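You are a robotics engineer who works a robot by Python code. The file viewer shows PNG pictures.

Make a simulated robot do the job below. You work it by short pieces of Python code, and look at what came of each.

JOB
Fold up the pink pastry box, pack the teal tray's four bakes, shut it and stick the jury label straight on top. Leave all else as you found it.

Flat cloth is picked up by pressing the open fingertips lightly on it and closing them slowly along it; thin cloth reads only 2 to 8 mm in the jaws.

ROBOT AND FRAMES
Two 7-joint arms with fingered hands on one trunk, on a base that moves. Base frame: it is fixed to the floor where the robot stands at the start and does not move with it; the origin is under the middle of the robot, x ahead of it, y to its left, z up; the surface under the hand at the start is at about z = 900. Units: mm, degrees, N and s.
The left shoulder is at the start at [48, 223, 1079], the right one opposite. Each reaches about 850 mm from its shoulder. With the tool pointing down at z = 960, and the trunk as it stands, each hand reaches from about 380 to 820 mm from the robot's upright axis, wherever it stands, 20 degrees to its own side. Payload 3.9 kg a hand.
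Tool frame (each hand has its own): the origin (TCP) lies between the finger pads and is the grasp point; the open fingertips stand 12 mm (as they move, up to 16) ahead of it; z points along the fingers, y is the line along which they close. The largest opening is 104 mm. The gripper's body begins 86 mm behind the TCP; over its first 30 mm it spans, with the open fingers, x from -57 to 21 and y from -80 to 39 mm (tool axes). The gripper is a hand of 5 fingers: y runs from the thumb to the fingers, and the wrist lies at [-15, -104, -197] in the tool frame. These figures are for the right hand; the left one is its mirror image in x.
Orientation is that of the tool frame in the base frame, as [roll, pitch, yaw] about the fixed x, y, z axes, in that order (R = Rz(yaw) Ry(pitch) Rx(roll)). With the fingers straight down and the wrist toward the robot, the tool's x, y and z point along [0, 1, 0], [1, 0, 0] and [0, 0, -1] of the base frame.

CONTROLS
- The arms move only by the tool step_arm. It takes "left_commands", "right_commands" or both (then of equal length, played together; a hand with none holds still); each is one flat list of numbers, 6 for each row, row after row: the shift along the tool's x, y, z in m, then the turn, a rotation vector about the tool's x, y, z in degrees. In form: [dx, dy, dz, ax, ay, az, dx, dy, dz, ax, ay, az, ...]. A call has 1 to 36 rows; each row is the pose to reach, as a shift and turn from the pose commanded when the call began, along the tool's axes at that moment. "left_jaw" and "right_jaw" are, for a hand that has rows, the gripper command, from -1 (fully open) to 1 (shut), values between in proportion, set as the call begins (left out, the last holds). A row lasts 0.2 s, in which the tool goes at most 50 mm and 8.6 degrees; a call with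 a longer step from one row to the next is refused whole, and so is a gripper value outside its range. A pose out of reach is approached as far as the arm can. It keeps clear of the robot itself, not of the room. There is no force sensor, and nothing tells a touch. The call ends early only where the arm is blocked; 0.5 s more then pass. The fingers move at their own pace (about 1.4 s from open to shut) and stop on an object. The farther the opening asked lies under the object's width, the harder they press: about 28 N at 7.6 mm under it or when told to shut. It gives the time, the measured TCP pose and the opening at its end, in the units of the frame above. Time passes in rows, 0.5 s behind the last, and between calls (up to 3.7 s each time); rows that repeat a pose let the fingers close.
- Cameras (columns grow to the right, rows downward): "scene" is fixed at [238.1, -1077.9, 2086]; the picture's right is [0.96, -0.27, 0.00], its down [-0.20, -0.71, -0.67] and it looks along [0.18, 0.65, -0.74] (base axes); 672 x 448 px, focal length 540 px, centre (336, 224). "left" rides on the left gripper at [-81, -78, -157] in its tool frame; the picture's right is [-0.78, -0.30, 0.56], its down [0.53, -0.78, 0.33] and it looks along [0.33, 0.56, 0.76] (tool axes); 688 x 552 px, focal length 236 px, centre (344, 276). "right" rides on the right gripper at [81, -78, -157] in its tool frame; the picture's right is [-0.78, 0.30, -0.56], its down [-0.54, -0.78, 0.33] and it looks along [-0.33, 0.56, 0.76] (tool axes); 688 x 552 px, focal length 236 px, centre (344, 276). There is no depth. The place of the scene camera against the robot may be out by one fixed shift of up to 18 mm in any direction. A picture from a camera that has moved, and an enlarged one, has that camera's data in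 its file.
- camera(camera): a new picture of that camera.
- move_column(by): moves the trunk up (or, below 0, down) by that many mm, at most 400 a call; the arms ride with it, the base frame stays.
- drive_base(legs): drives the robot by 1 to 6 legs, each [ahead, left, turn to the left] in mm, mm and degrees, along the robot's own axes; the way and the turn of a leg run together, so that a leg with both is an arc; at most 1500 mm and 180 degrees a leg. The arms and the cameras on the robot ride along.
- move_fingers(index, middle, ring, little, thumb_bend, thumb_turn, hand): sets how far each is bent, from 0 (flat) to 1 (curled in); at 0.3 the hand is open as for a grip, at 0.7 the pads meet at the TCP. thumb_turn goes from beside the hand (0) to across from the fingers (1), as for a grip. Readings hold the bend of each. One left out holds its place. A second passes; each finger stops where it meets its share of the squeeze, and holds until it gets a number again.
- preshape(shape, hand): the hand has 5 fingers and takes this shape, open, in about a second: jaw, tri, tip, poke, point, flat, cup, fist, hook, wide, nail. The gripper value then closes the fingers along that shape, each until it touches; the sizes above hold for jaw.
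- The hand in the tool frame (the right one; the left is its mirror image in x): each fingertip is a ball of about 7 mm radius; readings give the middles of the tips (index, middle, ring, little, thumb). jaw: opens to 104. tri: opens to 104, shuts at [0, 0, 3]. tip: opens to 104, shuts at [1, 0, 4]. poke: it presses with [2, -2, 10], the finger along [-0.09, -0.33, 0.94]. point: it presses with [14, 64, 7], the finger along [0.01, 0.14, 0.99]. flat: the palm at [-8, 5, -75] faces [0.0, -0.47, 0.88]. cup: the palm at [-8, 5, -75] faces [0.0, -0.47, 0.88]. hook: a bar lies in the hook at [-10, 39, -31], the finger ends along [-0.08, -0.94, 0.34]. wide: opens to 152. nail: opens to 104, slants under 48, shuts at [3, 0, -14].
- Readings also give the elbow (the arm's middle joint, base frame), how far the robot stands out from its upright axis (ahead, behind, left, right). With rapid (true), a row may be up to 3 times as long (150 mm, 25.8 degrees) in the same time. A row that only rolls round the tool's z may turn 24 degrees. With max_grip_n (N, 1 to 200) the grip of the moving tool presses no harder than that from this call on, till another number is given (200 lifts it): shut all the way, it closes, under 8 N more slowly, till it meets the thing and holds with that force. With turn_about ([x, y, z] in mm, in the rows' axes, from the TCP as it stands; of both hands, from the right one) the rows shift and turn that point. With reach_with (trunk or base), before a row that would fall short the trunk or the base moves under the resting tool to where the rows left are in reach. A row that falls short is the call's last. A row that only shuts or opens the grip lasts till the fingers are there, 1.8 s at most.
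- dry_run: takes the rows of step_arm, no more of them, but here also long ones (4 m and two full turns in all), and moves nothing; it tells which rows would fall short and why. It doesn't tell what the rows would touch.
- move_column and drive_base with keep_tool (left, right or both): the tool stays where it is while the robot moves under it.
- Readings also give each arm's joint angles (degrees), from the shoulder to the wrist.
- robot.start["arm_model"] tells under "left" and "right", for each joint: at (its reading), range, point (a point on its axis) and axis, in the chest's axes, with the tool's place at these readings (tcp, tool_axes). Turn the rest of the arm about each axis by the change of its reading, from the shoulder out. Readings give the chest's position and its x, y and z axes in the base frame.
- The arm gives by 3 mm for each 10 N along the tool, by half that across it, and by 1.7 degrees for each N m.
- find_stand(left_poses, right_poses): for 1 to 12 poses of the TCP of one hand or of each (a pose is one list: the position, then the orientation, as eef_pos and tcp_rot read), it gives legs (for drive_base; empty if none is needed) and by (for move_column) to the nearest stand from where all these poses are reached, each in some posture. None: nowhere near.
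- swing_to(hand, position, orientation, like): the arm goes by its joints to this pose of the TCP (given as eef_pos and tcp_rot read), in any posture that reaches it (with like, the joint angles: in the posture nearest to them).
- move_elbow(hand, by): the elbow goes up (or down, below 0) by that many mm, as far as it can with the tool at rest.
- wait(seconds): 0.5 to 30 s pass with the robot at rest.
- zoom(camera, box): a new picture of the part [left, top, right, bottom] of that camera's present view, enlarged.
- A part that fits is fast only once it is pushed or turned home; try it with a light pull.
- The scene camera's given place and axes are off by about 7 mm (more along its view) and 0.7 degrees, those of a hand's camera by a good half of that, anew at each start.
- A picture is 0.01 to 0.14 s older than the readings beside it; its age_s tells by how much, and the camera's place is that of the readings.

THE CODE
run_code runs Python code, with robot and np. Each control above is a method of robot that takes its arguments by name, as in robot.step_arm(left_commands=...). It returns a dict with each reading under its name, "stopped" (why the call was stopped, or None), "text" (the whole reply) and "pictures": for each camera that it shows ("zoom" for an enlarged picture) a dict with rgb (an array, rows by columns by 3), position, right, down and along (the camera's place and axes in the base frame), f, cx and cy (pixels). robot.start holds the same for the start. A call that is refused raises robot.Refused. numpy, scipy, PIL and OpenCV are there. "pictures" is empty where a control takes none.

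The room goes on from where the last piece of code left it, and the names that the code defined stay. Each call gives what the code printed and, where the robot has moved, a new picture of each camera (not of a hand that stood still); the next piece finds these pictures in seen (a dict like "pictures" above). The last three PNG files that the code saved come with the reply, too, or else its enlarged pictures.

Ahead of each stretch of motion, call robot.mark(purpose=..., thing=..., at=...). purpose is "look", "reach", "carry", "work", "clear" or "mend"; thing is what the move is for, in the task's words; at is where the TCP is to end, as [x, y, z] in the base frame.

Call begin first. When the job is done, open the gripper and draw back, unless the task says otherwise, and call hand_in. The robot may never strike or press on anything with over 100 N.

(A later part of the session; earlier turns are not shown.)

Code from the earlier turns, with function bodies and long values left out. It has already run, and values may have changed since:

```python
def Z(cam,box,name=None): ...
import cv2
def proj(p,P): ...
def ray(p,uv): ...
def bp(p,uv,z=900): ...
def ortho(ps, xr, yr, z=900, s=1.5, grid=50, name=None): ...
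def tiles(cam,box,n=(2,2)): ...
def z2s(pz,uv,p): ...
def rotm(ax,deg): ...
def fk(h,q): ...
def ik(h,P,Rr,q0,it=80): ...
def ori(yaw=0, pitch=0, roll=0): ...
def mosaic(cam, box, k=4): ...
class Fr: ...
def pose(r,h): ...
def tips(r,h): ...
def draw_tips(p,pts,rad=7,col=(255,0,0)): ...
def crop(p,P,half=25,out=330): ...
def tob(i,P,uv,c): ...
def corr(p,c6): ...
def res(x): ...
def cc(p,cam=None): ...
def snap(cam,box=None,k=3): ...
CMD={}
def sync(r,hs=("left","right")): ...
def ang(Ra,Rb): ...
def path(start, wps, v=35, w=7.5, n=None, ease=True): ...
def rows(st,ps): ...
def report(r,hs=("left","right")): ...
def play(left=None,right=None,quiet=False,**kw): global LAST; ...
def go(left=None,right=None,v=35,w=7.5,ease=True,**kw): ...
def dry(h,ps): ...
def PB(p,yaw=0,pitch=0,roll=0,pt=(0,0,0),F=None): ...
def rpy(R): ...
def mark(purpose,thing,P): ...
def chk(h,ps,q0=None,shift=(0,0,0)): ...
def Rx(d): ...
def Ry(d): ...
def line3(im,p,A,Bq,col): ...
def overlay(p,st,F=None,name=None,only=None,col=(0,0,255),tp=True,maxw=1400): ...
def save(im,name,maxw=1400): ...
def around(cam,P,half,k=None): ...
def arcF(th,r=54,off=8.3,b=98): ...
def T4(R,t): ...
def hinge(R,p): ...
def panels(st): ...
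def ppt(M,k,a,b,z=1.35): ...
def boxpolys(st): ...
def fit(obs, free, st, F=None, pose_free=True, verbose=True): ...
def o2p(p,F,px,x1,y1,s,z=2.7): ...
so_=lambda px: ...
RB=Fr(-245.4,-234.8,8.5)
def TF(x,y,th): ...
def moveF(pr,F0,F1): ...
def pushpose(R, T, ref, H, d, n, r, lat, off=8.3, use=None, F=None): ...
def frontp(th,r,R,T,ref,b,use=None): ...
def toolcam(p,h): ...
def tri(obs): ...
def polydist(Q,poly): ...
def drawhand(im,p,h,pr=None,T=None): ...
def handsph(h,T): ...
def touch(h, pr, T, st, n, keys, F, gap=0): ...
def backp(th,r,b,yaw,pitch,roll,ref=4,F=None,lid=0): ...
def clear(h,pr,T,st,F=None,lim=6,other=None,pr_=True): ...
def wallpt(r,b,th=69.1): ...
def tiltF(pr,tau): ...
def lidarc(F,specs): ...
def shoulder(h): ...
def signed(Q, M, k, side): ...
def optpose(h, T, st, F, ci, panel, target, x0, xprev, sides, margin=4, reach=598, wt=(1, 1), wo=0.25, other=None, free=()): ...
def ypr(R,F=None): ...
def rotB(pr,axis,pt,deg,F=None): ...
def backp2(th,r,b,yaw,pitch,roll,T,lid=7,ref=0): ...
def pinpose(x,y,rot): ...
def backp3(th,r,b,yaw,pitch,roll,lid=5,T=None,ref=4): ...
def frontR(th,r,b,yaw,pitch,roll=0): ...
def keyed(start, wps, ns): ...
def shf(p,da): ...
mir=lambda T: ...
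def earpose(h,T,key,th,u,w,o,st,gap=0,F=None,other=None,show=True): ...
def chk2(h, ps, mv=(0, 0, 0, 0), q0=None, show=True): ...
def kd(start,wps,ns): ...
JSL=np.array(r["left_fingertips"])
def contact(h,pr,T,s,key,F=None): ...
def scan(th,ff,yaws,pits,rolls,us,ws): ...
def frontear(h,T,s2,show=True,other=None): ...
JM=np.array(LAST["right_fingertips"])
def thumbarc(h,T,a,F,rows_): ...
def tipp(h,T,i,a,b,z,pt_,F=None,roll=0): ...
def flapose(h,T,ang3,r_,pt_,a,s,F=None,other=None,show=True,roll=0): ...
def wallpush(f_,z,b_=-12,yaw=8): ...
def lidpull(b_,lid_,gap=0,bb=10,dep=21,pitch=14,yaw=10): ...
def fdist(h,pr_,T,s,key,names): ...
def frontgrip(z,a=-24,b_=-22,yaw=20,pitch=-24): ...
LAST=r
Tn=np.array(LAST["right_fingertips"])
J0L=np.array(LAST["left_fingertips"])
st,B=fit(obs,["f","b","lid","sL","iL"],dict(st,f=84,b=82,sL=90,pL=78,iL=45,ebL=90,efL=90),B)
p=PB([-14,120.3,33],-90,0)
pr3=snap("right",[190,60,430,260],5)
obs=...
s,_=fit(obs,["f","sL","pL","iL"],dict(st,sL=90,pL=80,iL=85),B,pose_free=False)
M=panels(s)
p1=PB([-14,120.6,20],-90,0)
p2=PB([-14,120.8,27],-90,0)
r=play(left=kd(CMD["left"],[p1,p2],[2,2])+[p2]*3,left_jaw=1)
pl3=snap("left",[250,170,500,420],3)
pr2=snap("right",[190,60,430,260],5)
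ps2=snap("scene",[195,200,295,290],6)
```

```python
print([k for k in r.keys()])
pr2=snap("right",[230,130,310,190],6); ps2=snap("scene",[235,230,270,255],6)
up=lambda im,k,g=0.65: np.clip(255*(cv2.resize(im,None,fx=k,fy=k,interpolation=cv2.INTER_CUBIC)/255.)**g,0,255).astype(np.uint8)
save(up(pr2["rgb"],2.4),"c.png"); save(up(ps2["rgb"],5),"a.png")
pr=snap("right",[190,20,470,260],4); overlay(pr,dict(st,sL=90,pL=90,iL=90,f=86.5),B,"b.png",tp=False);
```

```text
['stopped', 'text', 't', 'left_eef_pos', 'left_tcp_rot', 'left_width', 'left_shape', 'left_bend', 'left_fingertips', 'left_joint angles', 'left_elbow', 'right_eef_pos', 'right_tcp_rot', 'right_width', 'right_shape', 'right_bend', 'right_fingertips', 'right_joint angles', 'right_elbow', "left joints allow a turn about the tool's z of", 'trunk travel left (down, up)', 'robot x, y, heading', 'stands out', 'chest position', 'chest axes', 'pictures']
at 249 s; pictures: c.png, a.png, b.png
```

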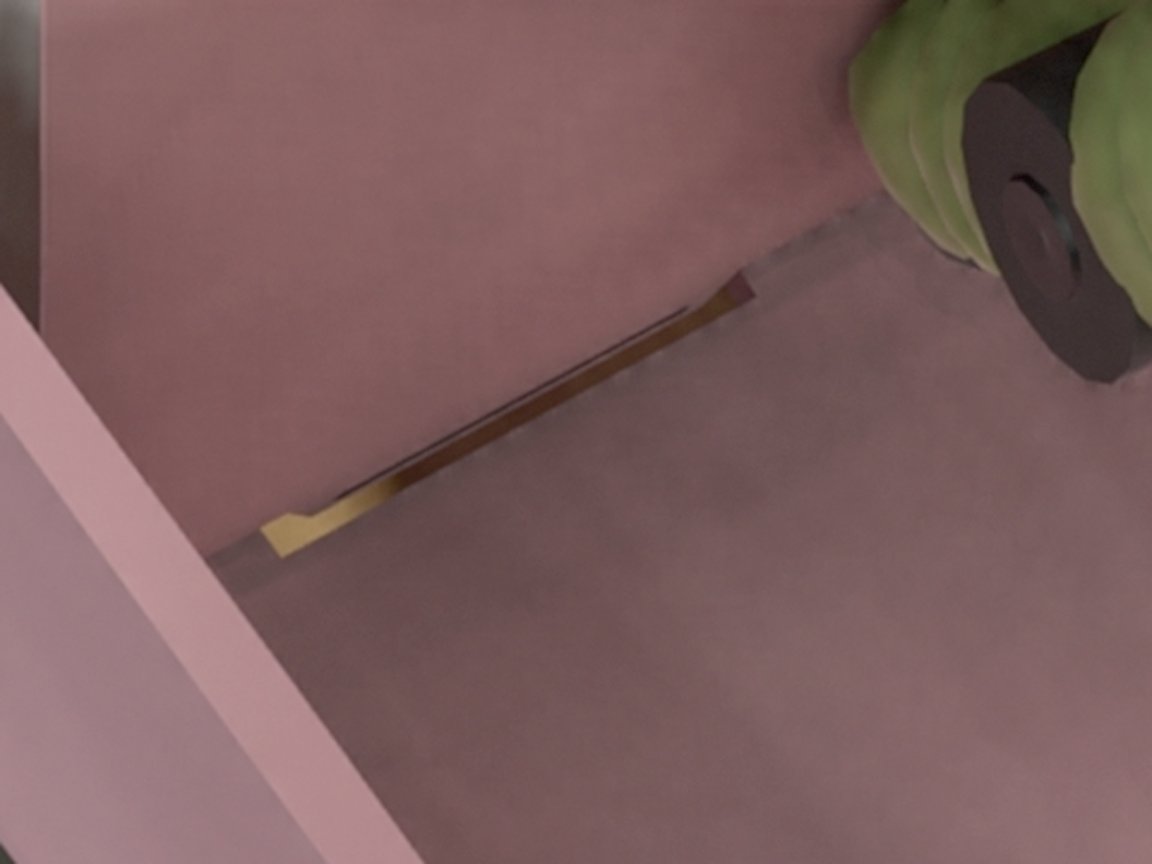

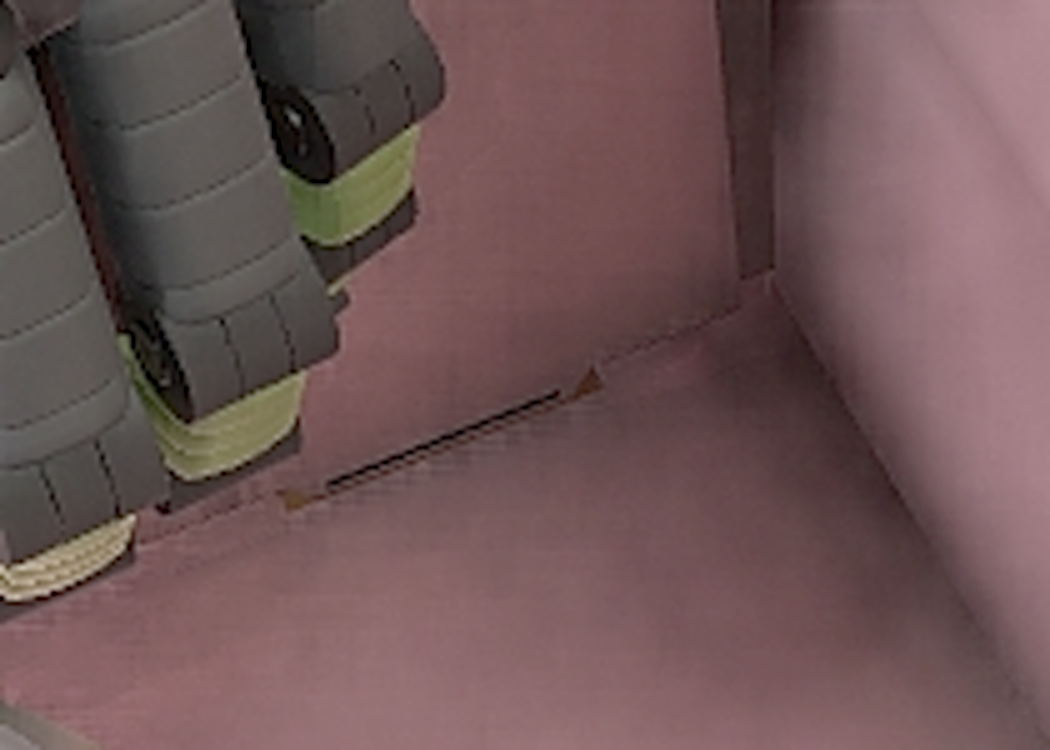

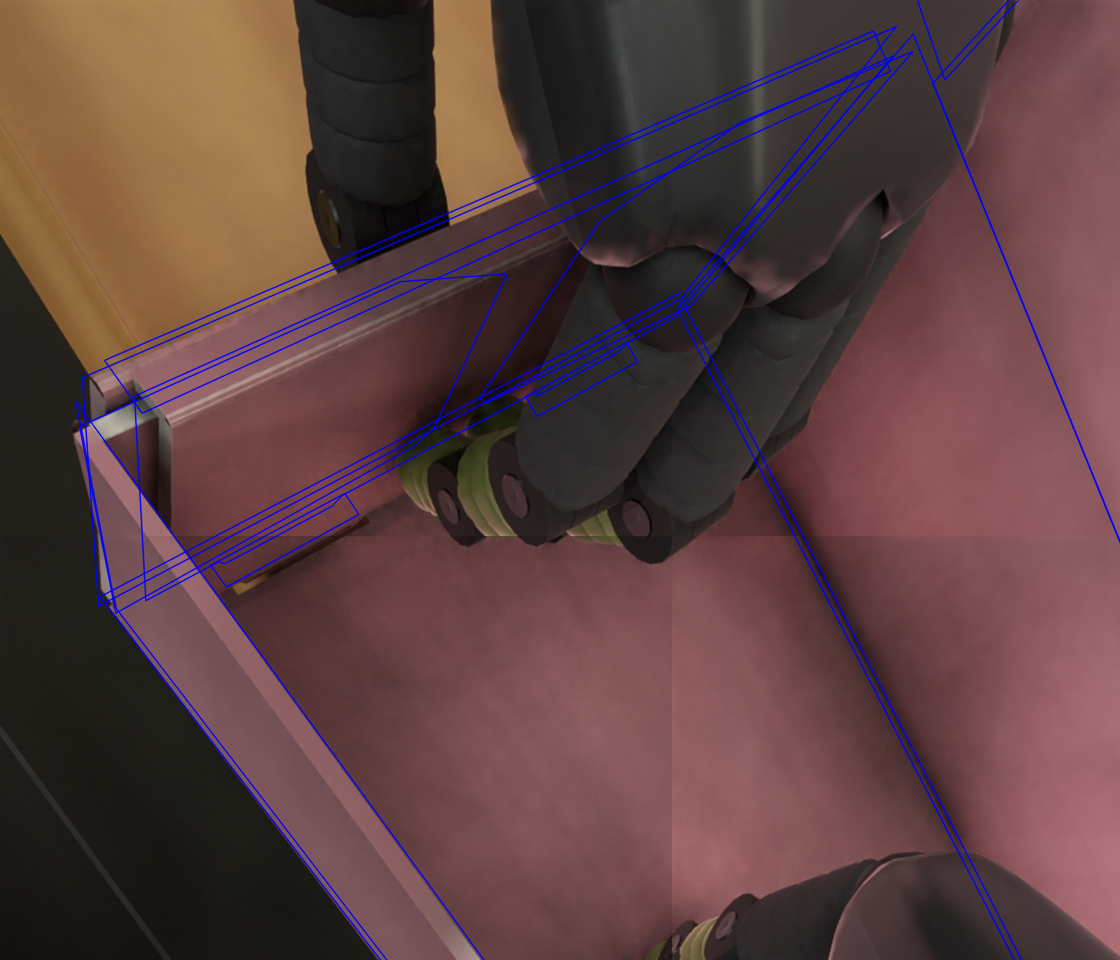

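```python
st.update(f=86.5,b=85.5,lid=1,sL=90,pL=90,iL=90,ebL=90,efL=90)
JSR=mir(JSL); JSR[:4,1]+=6; JSR[4,1]-=7; J0R=mir(J0L)
piv=B.w([-14,120,0]); dth=-9.5; o2=piv+rotm([0,0,1],dth)@(B.o-piv); BN=Fr(o2[0],o2[1],B.th+dth)
print(RB.l(B.w([-73,-273.7,0])).round(),RB.l(BN.w([[0,0,0],[-73,-273.7,0],[-79,-123,0],[-79,123,0]])).round())
Rk=[PB([110,-225,70],85,28,F=BN),PB([108,-180,30],88,32,F=BN),PB([54,-171,30],88,40,F=BN),PB([35,-136,33],72,42,F=BN),PB([42,-93,35],53,42,F=BN),PB([0,-165,105],62,22,F=BN),PB([-120,-158,20],33,43,6,F=BN),PB([-76,-163,20],48,38,6,F=BN),PB([-30,-134,37],74,29,4,F=BN),PB([-38,-94,46],80,27,8,F=BN),
 PB([-59,-270,22],90,45,F=BN),PB([-59,-198,109],90,43,F=BN),PB([-59,-102,139],90,27,F=BN),PB([-12,-287,89],90,46,F=BN),PB([-11,-268,47],90,48,F=BN),PB([-11,-114,106],90,26,F=BN),PB([-14,-120,30],90,0,F=BN)]
Lk=[PB([-14,120,110],-90,0,F=BN),PB([0,45,4],-78,0,F=BN)]
for mv in [(0,-300,0,0),(20,-300,-10,0),(40,-250,-10,0),(40,-200,-5,0),(60,-250,0,0),(0,-350,-10,0),(60,-150,0,0)]:
    print(mv,chk2("right",Rk,mv,q0=[70,25,-55,70,100,-55,-55],show=False),chk2("left",Lk,mv,show=False))
```

```text
[ 452. -299.    0.] [[ 480.  -22.    0.]
 [ 387. -290.    0.]
 [ 392. -139.    0.]
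 [ 411.  106.    0.]]
(0, -300, 0, 0) [44, 44, 45, 44, 37, 25, 5, 11, 32, 38, 40, 30, 33, 38, 38, 43, 49] [25, 42]
(20, -300, -10, 0) [43, 35, 38, 42, 38, 30, 7, 14, 36, 42, 42, 35, 37, 37, 38, 42, 39] [29, 45]
(40, -250, -10, 0) [40, 40, 43, 44, 34, 25, 2, 10, 31, 36, 36, 32, 31, 33, 33, 42, 46] [33, 39]
(40, -200, -5, 0) [36, 37, 39, 42, 30, 22, -99, 8, 28, 32, 31, 32, 27, 28, 28, 38, 40] [35, 44]
(60, -250, 0, 0) [44, 44, 46, 32, 23, 12, -99, 1, 19, 24, 33, 20, 18, 34, 35, 28, 32] [32, 43]
(0, -350, -10, 0) [36, 29, 32, 38, 33, 36, 14, 20, 42, 38, 45, 38, 37, 42, 42, 35, 30] [24, 44]
(60, -150, 0, 0) [34, 34, 35, 37, 23, 17, -99, 5, 23, 25, 26, 30, 20, 23, 24, 31, 31] [37, 46]
at 249 s; pictures: none, as the robot has not moved
```

```python
dth=-7.5; o2=piv+rotm([0,0,1],dth)@(B.o-piv); BN=Fr(o2[0],o2[1],B.th+dth)
pL=kd(CMD["left"],[PB([-14,120.4,22],-90,0),PB([-14,120.4,22],-90,0),PB([-14,120.4,32.5],-90,0),PB([-14,120.4,32.8],-90,0),PB([-14,120.4,32.8],-90,0,F=BN)],[1,1,2,2,3])
rp=CMD["right"]
pR=[rp]*3+kd(rp,[(rp[0]+B.R@[-2,0,45],rp[1]),PB([-80,-45,125],32,-10),PB([-80,-70,140],50,5)],[2,2,3])
for p in pR[3:]: clear("right",p,Tn,st,lim=8,other=(pL[-1],J0L))
mark("work","press the left wall home and turn the box so that its right flap overhangs",pL[-1][0])
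r=play(left=pL,right=pR)
mark("clear","let go of the left wall",pL[-1][0])
r=play(left=[pL[-1]]*2,right=[pR[-1]]*2,left_jaw=0.2,right_jaw=0.88)
ps2=snap("scene",[175,180,335,380],4); pr=snap("right"); pl3=snap("left",[200,150,500,420],3)
overlay(ps2,st,BN,"a.png"); overlay(pl3,st,BN,"b.png"); save(pr["rgb"],"c.png")
```

```text
t 252.2 stopped None
left B: [-14.7 122.4  33.6] err [-0.8  2.   0.8] rot err [ 0.   0.3 -0.2] w 9.9 bend [0.66, 0.67, 0.69, 0.7, 0.67, 1.0] q [ 77  14 -75  73  98 -69 -45]
right B: [-78.5 -69.8 140.5] err [1.5 0.2 0.5] rot err [-0.1 -0.  -0.1] w 71.7 bend [0.3, 0.31, 0.3, 0.3, 0.58, 0.98] q [100  75 -91 116 102 -54 -10]
t 254.4 stopped None
left B: [-15.5 121.4  32.8] err [-1.5  1.   0. ] rot err [ 0.1  0.3 -0.2] w 42.5 bend [0.54, 0.54, 0.54, 0.54, 0.54, 1.0] q [ 77  14 -75  73  98 -69 -45]
right B: [-78.5 -69.8 140.4] err [1.5 0.2 0.4] rot err [-0.1 -0.  -0.1] w 7.4 bend [0.68, 0.68, 0.68, 0.67, 0.68, 1.0] q [100  75 -91 116 102 -54 -10]
at 254 s; pictures: scene, right, left, a.png, b.png, c.png
```

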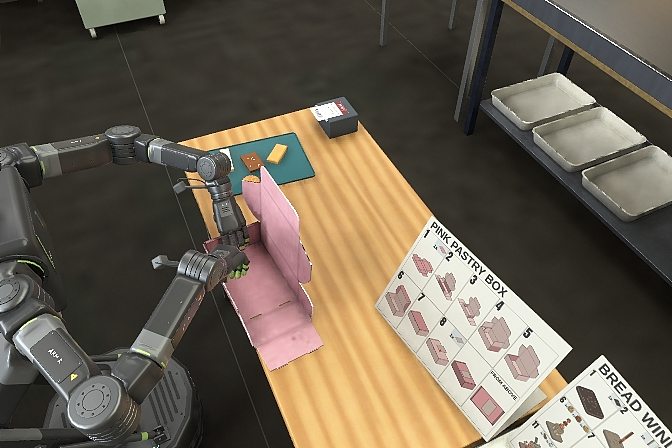

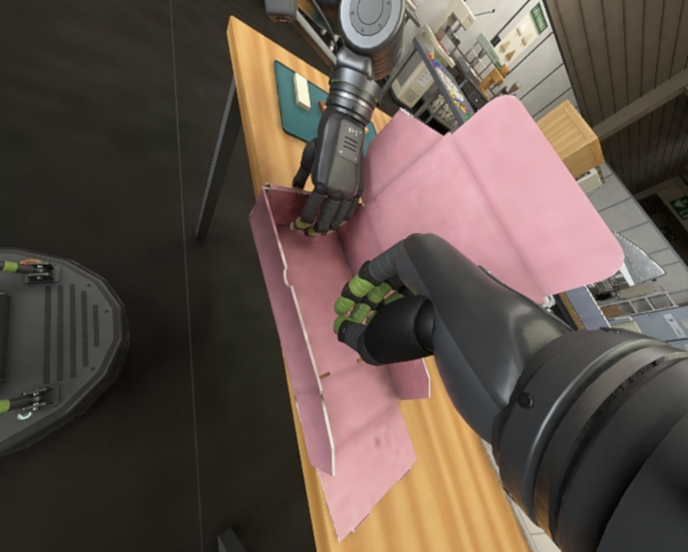

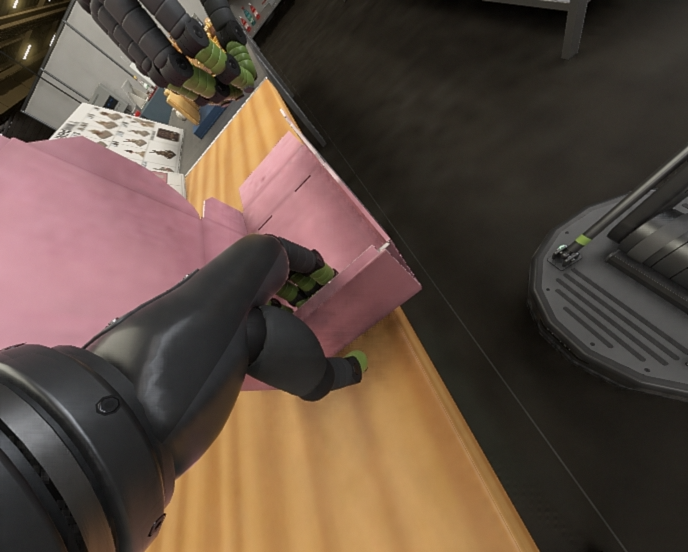

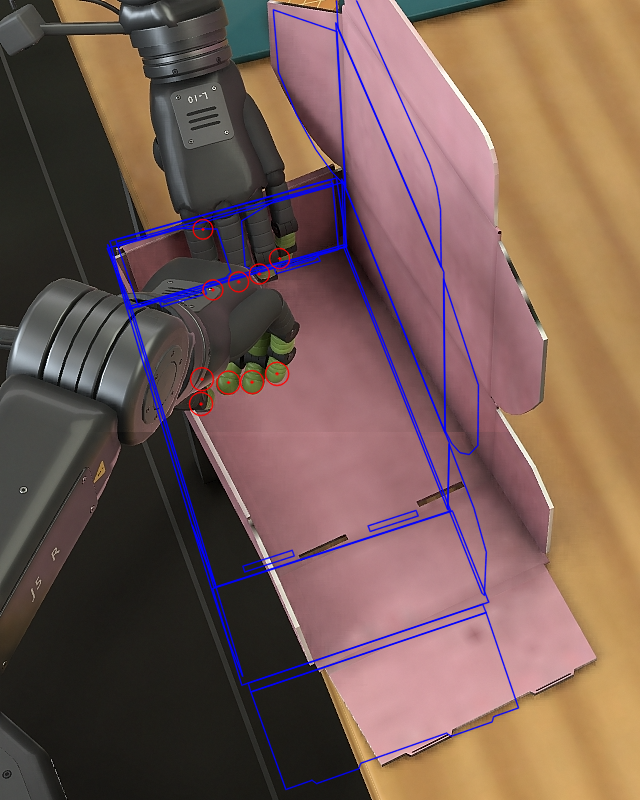

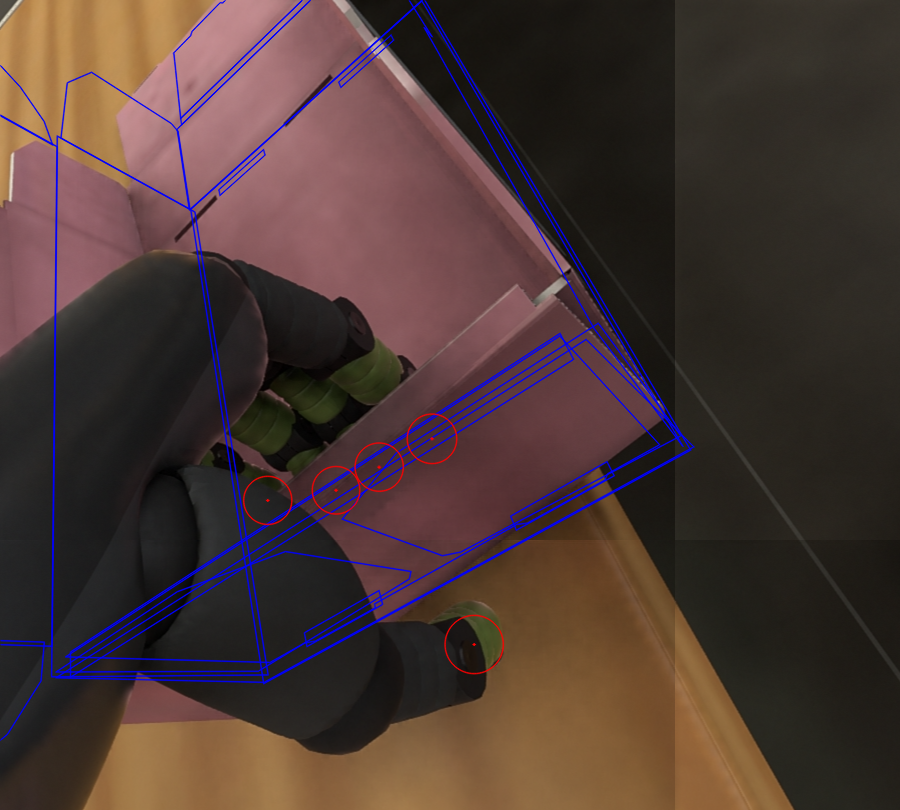

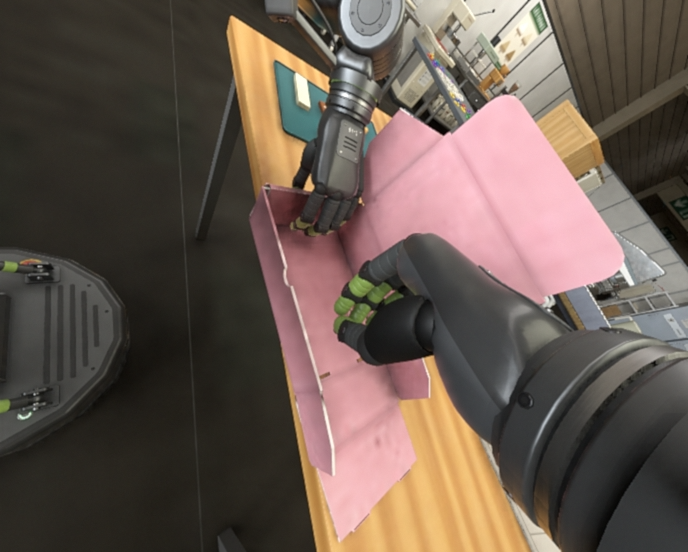

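```python
obs=[(ps2,(323,547),"base",-41.7,-116.7),(ps2,(440,494),"base",41.7,-116.7),(ps2,(596,658),"iR",73,-273.7),(ps2,(382,764),"iR",-73,-273.7),(ps2,(551,505),"ebR",134,-194.6,0),(ps2,(499,233),"lid",305.7,-112,0),(ps2,(251,518),"f",-151.7,-120.6,0),(ps2,(336,12),"lid",305.7,112,0),(ps2,(270,3),"wL",277.4,176,0),
(pl3,(308,100),"base",-41.7,-116.7),(pl3,(196,219),"base",41.7,-116.7),(pl3,(553,298),"sL",-80,197,0),(pl3,(568,270),"f",-151.7,120.6,0),(pl3,(666,419),"base",-79.5,124,0),(pl3,(517,286),"iL",-76,203.5,-1.35)]
st,B=fit(obs,["f","b","lid","sL","wL"],st,B); print(RB.l(B.w([[0,0,0],[-73,-273.7,0],[-79,-123,0],[-79,123,0]])).round())
pr2=snap("right",[255,180,375,260],6); save(up(pr2["rgb"],1.7),"c.png"); ps3=snap("scene",[225,225,275,260],6); save(up(ps3["rgb"],3.5),"a.png")
```

```text
pose [ 254.5 -182.5] 14.45 {'f': 86.0, 'b': 82.4, 'lid': 4.2, 'sL': 91.3, 'wL': 24.5} res [ 0.2  1.3 -0.3  0.8  0.7  0.4  0.8  1.4  1.4  2.1 -1.5  1.6 -0.5  1.   1.8 -1.7 -1.1 -1.5  0.7  2.9  0.8  2.4  0.4 -0.5  0.4  1.9  1.3 -0.2  0.7 -0.3]
[[ 502.  -22.    0.]
 [ 458. -302.    0.]
 [ 436. -153.    0.]
 [ 411.   92.    0.]]
at 254 s; pictures: c.png, a.png
```

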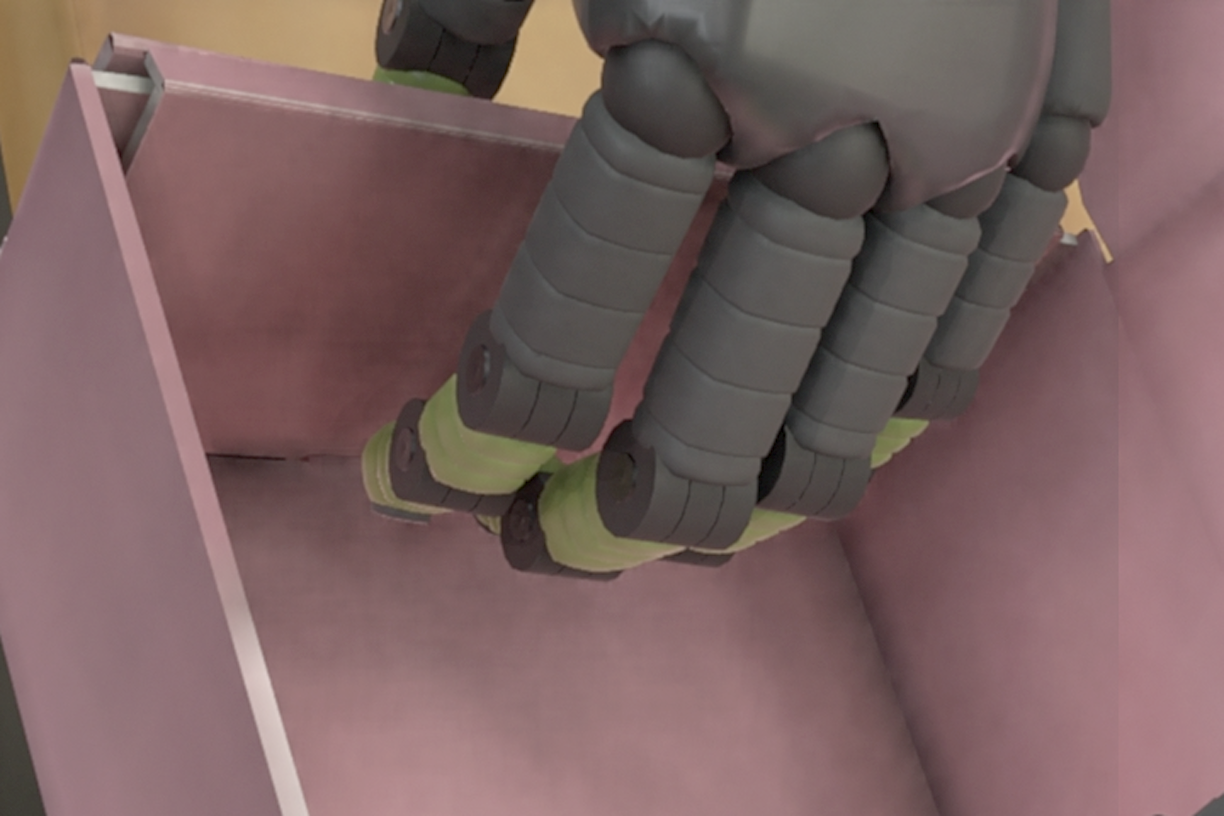

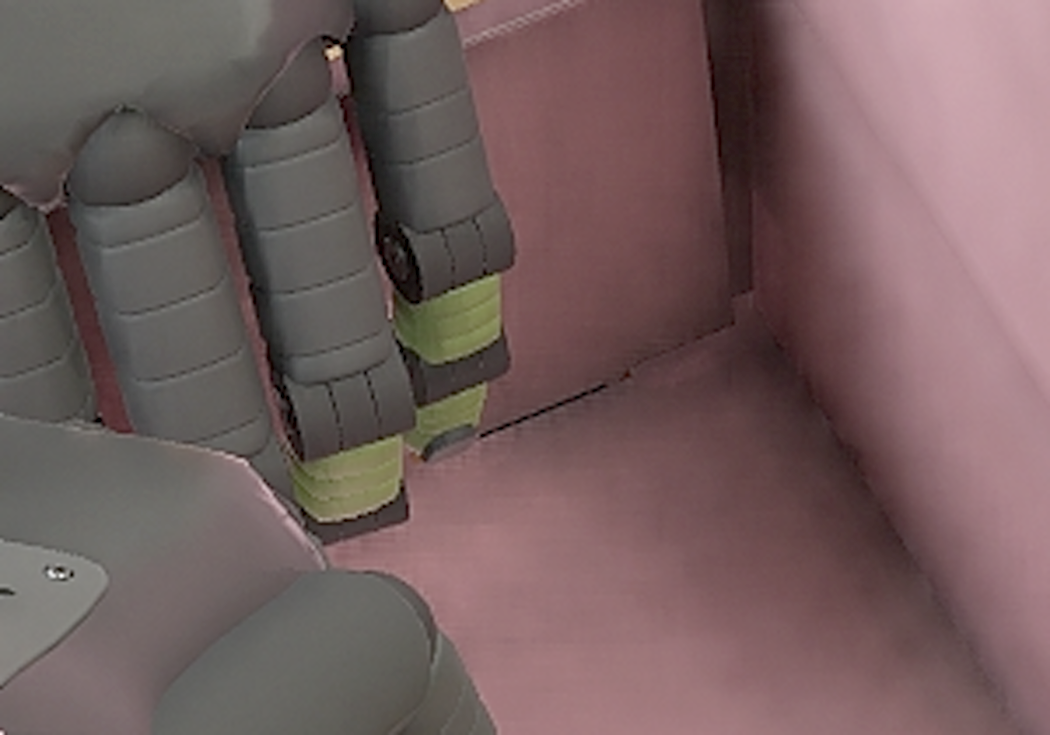

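```python
TL=np.array(LAST["left_fingertips"]); before=snap("scene",[245,232,269,250],6)["rgb"]
a0=2
wp=[PB([-12,121,92],-90,0),tipp("left",TL,1,a0,116.5,90,0),tipp("left",TL,1,a0,116.5,84,0),tipp("left",TL,1,a0,116.5,75,0)]
for p in wp: clear("left",p,TL,st,lim=9,other=(CMD["right"],JSR))
mark("work","press the top of the left wall down",wp[-1][0])
r=play(left=kd(CMD["left"],wp,[3,2,1,2])); print(B.l(tips(LAST,"left")).round(1)); print([l for l in r["text"].split("\n") if not l.startswith(("left_","right_","chest","robot","stands","trunk"))])
pressed=snap("scene",[245,232,269,250],6)["rgb"]
save(np.hstack([up(before,4.5),up(pressed,4.5)]),"a.png"); pr2=snap("right",[255,180,375,260],6); save(up(pr2["rgb"],1.7),"c.png")
```

```text
index3/pL- 5; index3/iL+ 6; index3/sL+ 6
   index3/pL- -1; index3/iL+ -0; index3/sL+ 1; index3/efL+ 8
   middle3/pL- -8; middle3/iL+ -7; index3/sL+ -4; index3/efL+ 0; ring3/ebL+ 2
t 256.5 stopped None
left B: [-10.3 142.3  85.2] err [-0.3 -2.2  7.9] rot err [-0.8 -0.4  0.2] w 42.2 bend [0.54, 0.57, 0.54, 0.54, 0.54, 1.0] q [ 81  20 -74  80  97 -68 -33]
right B: [-83.3 -66.9 140.4] err [-0.3 -0.3  0.4] rot err [-0.1 -0.1 -0.1] w 7.2 bend [0.68, 0.68, 0.68, 0.67, 0.67, 1.0] q [100  75 -91 116 102 -54 -11]
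[[-16.4 114.9  81.7]
 [  0.2 116.   83.3]
 [ 17.  114.5  85.6]
 [ 32.3 112.8  98. ]
 [-10.  171.   82.2]]
['t: 256.5', "left joints allow a turn about the tool's z of: [70.0, -200.0]"]
at 257 s; pictures: scene, left, a.png, c.png
```

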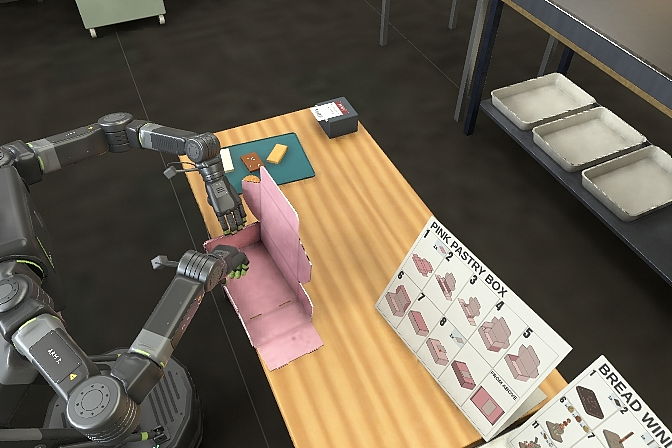

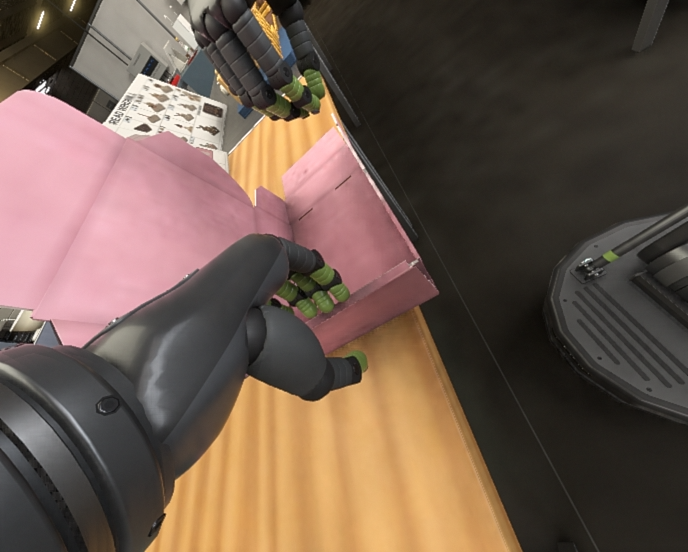

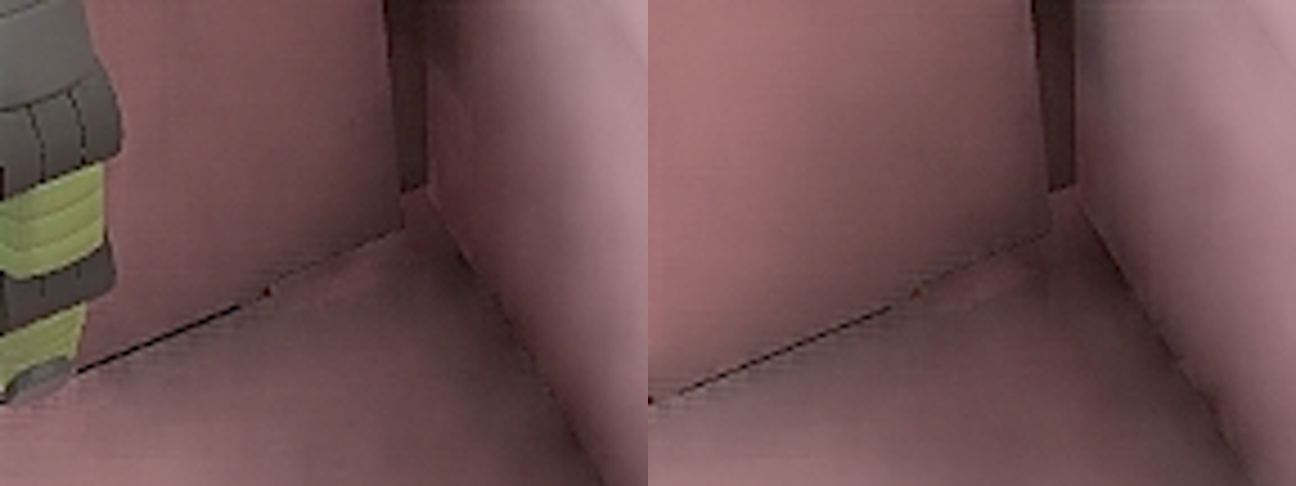

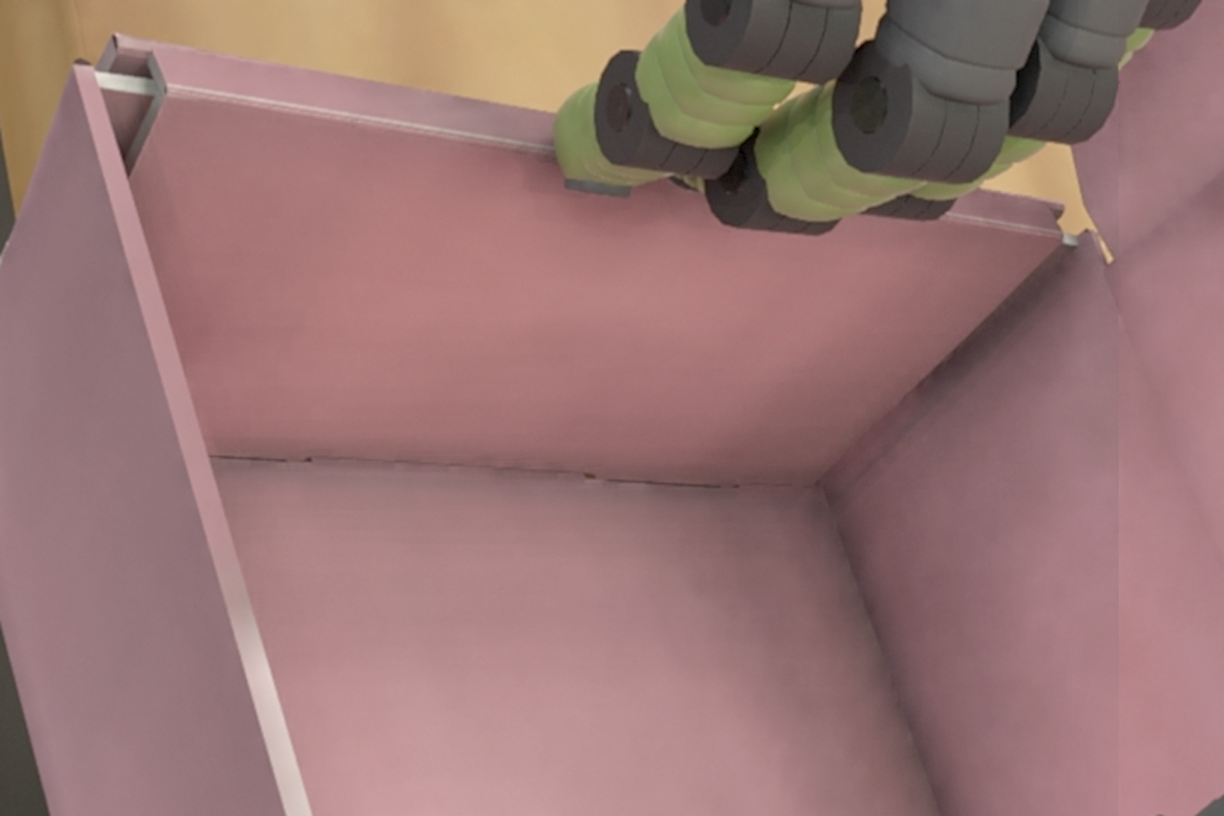

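```python
st.update(b=84,lid=2.5,sL=90.5)
JML=mir(JM); J4L=J0L+(JML-J0L)*(0.4/0.65)
wp=[(CMD["left"][0]+[0,0,24],CMD["left"][1]),PB([-8,52,100],-82,0),PB([-8,42,60],-80,0),PB([-8,42,26],-80,0)]
pL=kd(CMD["left"],wp,[1,3,1,2])
for p in pL: clear("left",p,J4L,st,lim=9,other=(CMD["right"],JSR))
pR=kd(CMD["right"],[PB([-30,-200,135],70,22)],[7])
for a_,p in zip(pL,pR): clear("right",p,JSR,st,lim=12,other=(a_,J4L))
print(chk2("right",[pR[-1]],(0,0,0,0),show=False),chk2("right",[pR[-1]],(-10,-330,-8,0),show=False),chk2("left",[pL[-1]],(-10,-330,-8,0),show=False))
mark("reach","the box floor and its right ears",pL[-1][0])
r=play(left=pL,right=pR,left_jaw=-0.4)
r=robot.drive_base(legs=[[-10,-330,-8]],keep_tool="both"); LAST=r; sync(r); report(r); BASE=r["robot x, y, heading"]; print(BASE)
ps=snap("scene",[150,130,400,390]); pl=snap("left"); pr=snap("right")
overlay(ps,st,B,"a.png"); overlay(pl,st,B,"b.png"); overlay(pr,st,B,"c.png");
```

```text
[28] [52] [46]
t 258.5 stopped None
left B: [-10.3  42.6  25.8] err [-2.3  0.6 -0.2] rot err [ 0.1 -0.1 -0.1] w 72.2 bend [0.42, 0.42, 0.42, 0.43, 0.43, 0.99] q [ 78   5 -80  70  85 -58 -18]
right B: [ -27.7 -199.9  135.1] err [2.3 0.1 0.1] rot err [-0.  -0.4  0.1] w 7.2 bend [0.68, 0.68, 0.68, 0.67, 0.67, 1.0] q [ 86  72 -84  73 145 -74 -79]
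t 265.7 stopped None
left B: [-7.3 41.8 25.3] err [0. 0. 0.] rot err [0. 0. 0.] w 72.2 bend [0.42, 0.42, 0.42, 0.43, 0.43, 0.99] q [ 71  58 -70  87 106 -65 -50]
right B: [ -28.1 -199.3  135.2] err [0. 0. 0.] rot err [0. 0. 0.] w 7.2 bend [0.68, 0.68, 0.68, 0.67, 0.67, 1.0] q [ 95  32 -95  86 131 -36 -46]
[-242.0, -449.7, 5.3]
at 266 s; pictures: scene, right, left, a.png, b.png, c.png
```

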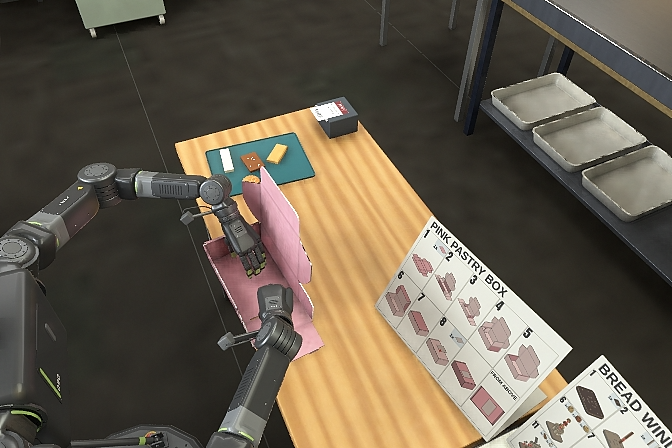

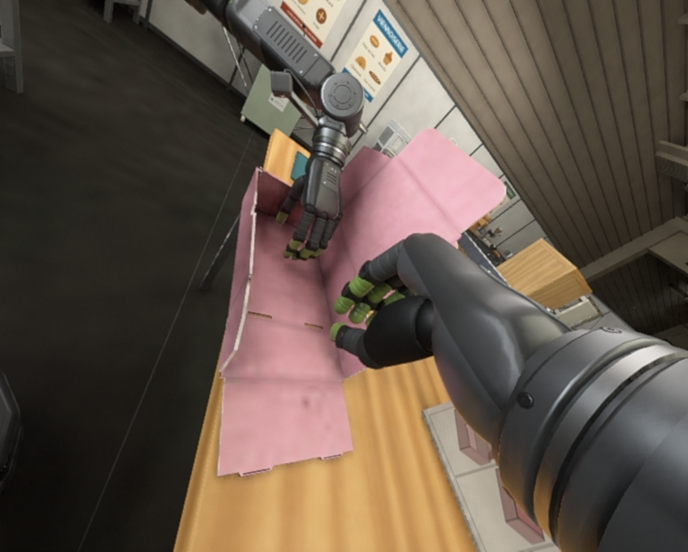

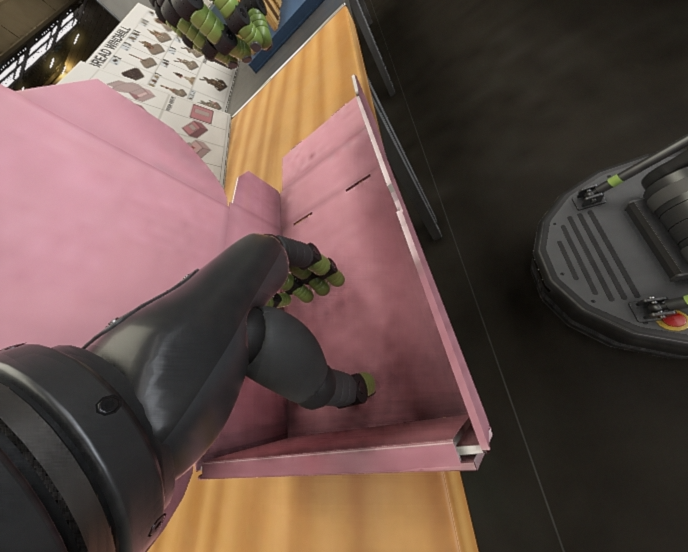

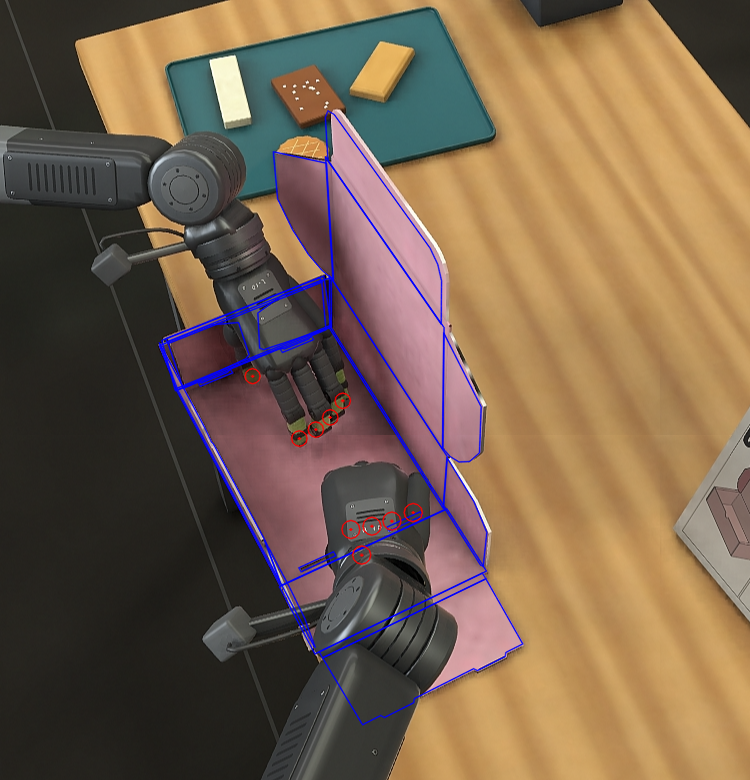

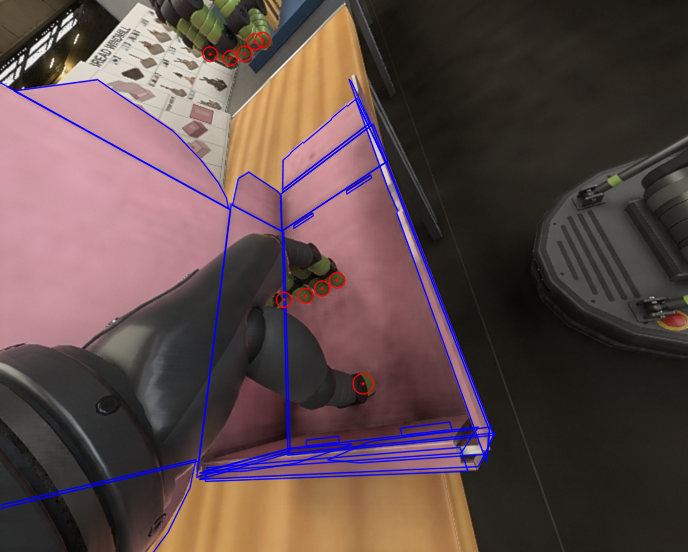

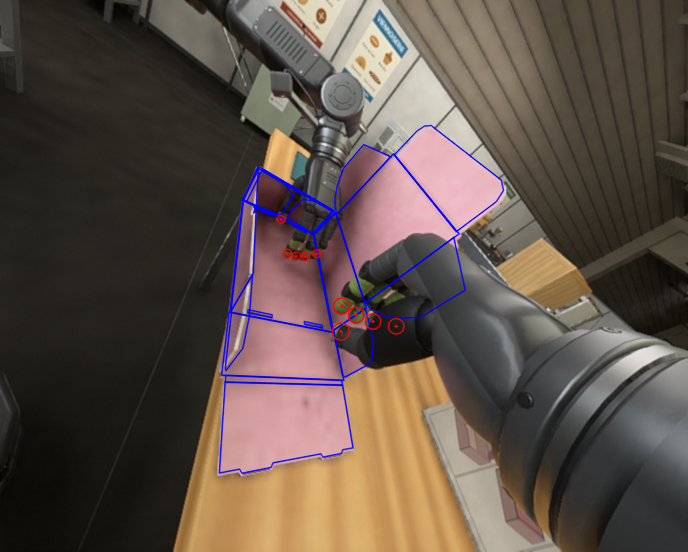

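```python
JSR=np.array(LAST["right_fingertips"]); J4L=np.array(LAST["left_fingertips"]); oth=(CMD["left"],J4L)
piv=B.w([10,73,0]); dth=-8.8; o2=piv+rotm([0,0,1],dth)@(B.o-piv); BN=Fr(o2[0],o2[1],B.th+dth)
print(RB.l(BN.w([[0,0,0],[-73,-273.7,0],[-79,-123,0],[-79,123,0]])).round())
e0=earpose("right",JSR,"ebR",0,28,54,(88,34,0),st,gap=9,other=oth); e1=earpose("right",JSR,"ebR",0,28,54,(88,34,0),st,other=oth); e2=earpose("right",JSR,"ebR",2,28,54,(90,35,0),st,F=BN,other=oth)
wp=[PB([45,-240,85],80,28),PB([105,-228,45],86,33),e0,e1,e2]
pR=kd(CMD["right"],wp,[3,2,2,1,3])
for p in pR[:9]: print(B.l(p[0]).round(),end=""); clear("right",p,JSR,st,lim=12,other=oth)
print(chk2("right",pR,show=False)); clear("left",CMD["left"],J4L,st,BN,lim=15)
mark("work","turn the box by its rear right ear, so that the right flap overhangs",e2[0])
r=play(right=pR)
ps=snap("scene",[150,130,400,390]); pl=snap("left"); pr=snap("right")
overlay(ps,st,BN,"a.png"); overlay(pl,st,BN,"b.png"); overlay(pr,st,BN,"c.png");
```

```text
[[ 491.  -21.    0.]
 [ 404. -291.    0.]
 [ 406. -140.    0.]
 [ 418.  106.    0.]]
ebR 0 tcp [ 113. -174.   26.]   index1/ebR- 9; thumb3/table 9
ebR 0 tcp [ 103. -174.   27.]   index1/ebR- 0; thumb3/table 10
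ebR 2 tcp [ 102. -175.   27.]   index1/ebR- -0; thumb3/table 10
[  -6. -220.  120.]   
[  19. -232.  103.]   
[  45. -240.   85.]   
[  80. -240.   64.]   
[ 105. -228.   45.]   
[ 111. -197.   32.]   index2/ebR- 10
[ 113. -174.   26.]   index1/ebR- 9; thumb3/table 9
[ 103. -174.   27.]   index1/ebR- 0; thumb3/table 10
[  92. -176.   27.]   index1/ebR+ -11; thumb3/table 10; thumb3/sR+ 11
[45, 40, 33, -99, -99, -99, -99, -99, -99, -99, 15]
   index3/base+ 11; index3/table 14
t 267.5 stopped None
left B: [-7.4 41.3 25.6] err [-0.1 -0.5  0.3] rot err [ 0.1  0.  -0. ] w 72.2 bend [0.42, 0.42, 0.42, 0.43, 0.43, 0.99] q [ 71  58 -70  87 106 -65 -50]
right B: [  69.6 -241.8   70.6] err [  6.5 -55.6  43.5] rot err [-4.9  0.8  1.1] w 7.2 bend [0.68, 0.68, 0.68, 0.67, 0.67, 1.0] q [ 82   3 -76  12 142 -80 -94]
at 268 s; pictures: scene, right, a.png, b.png, c.png
```

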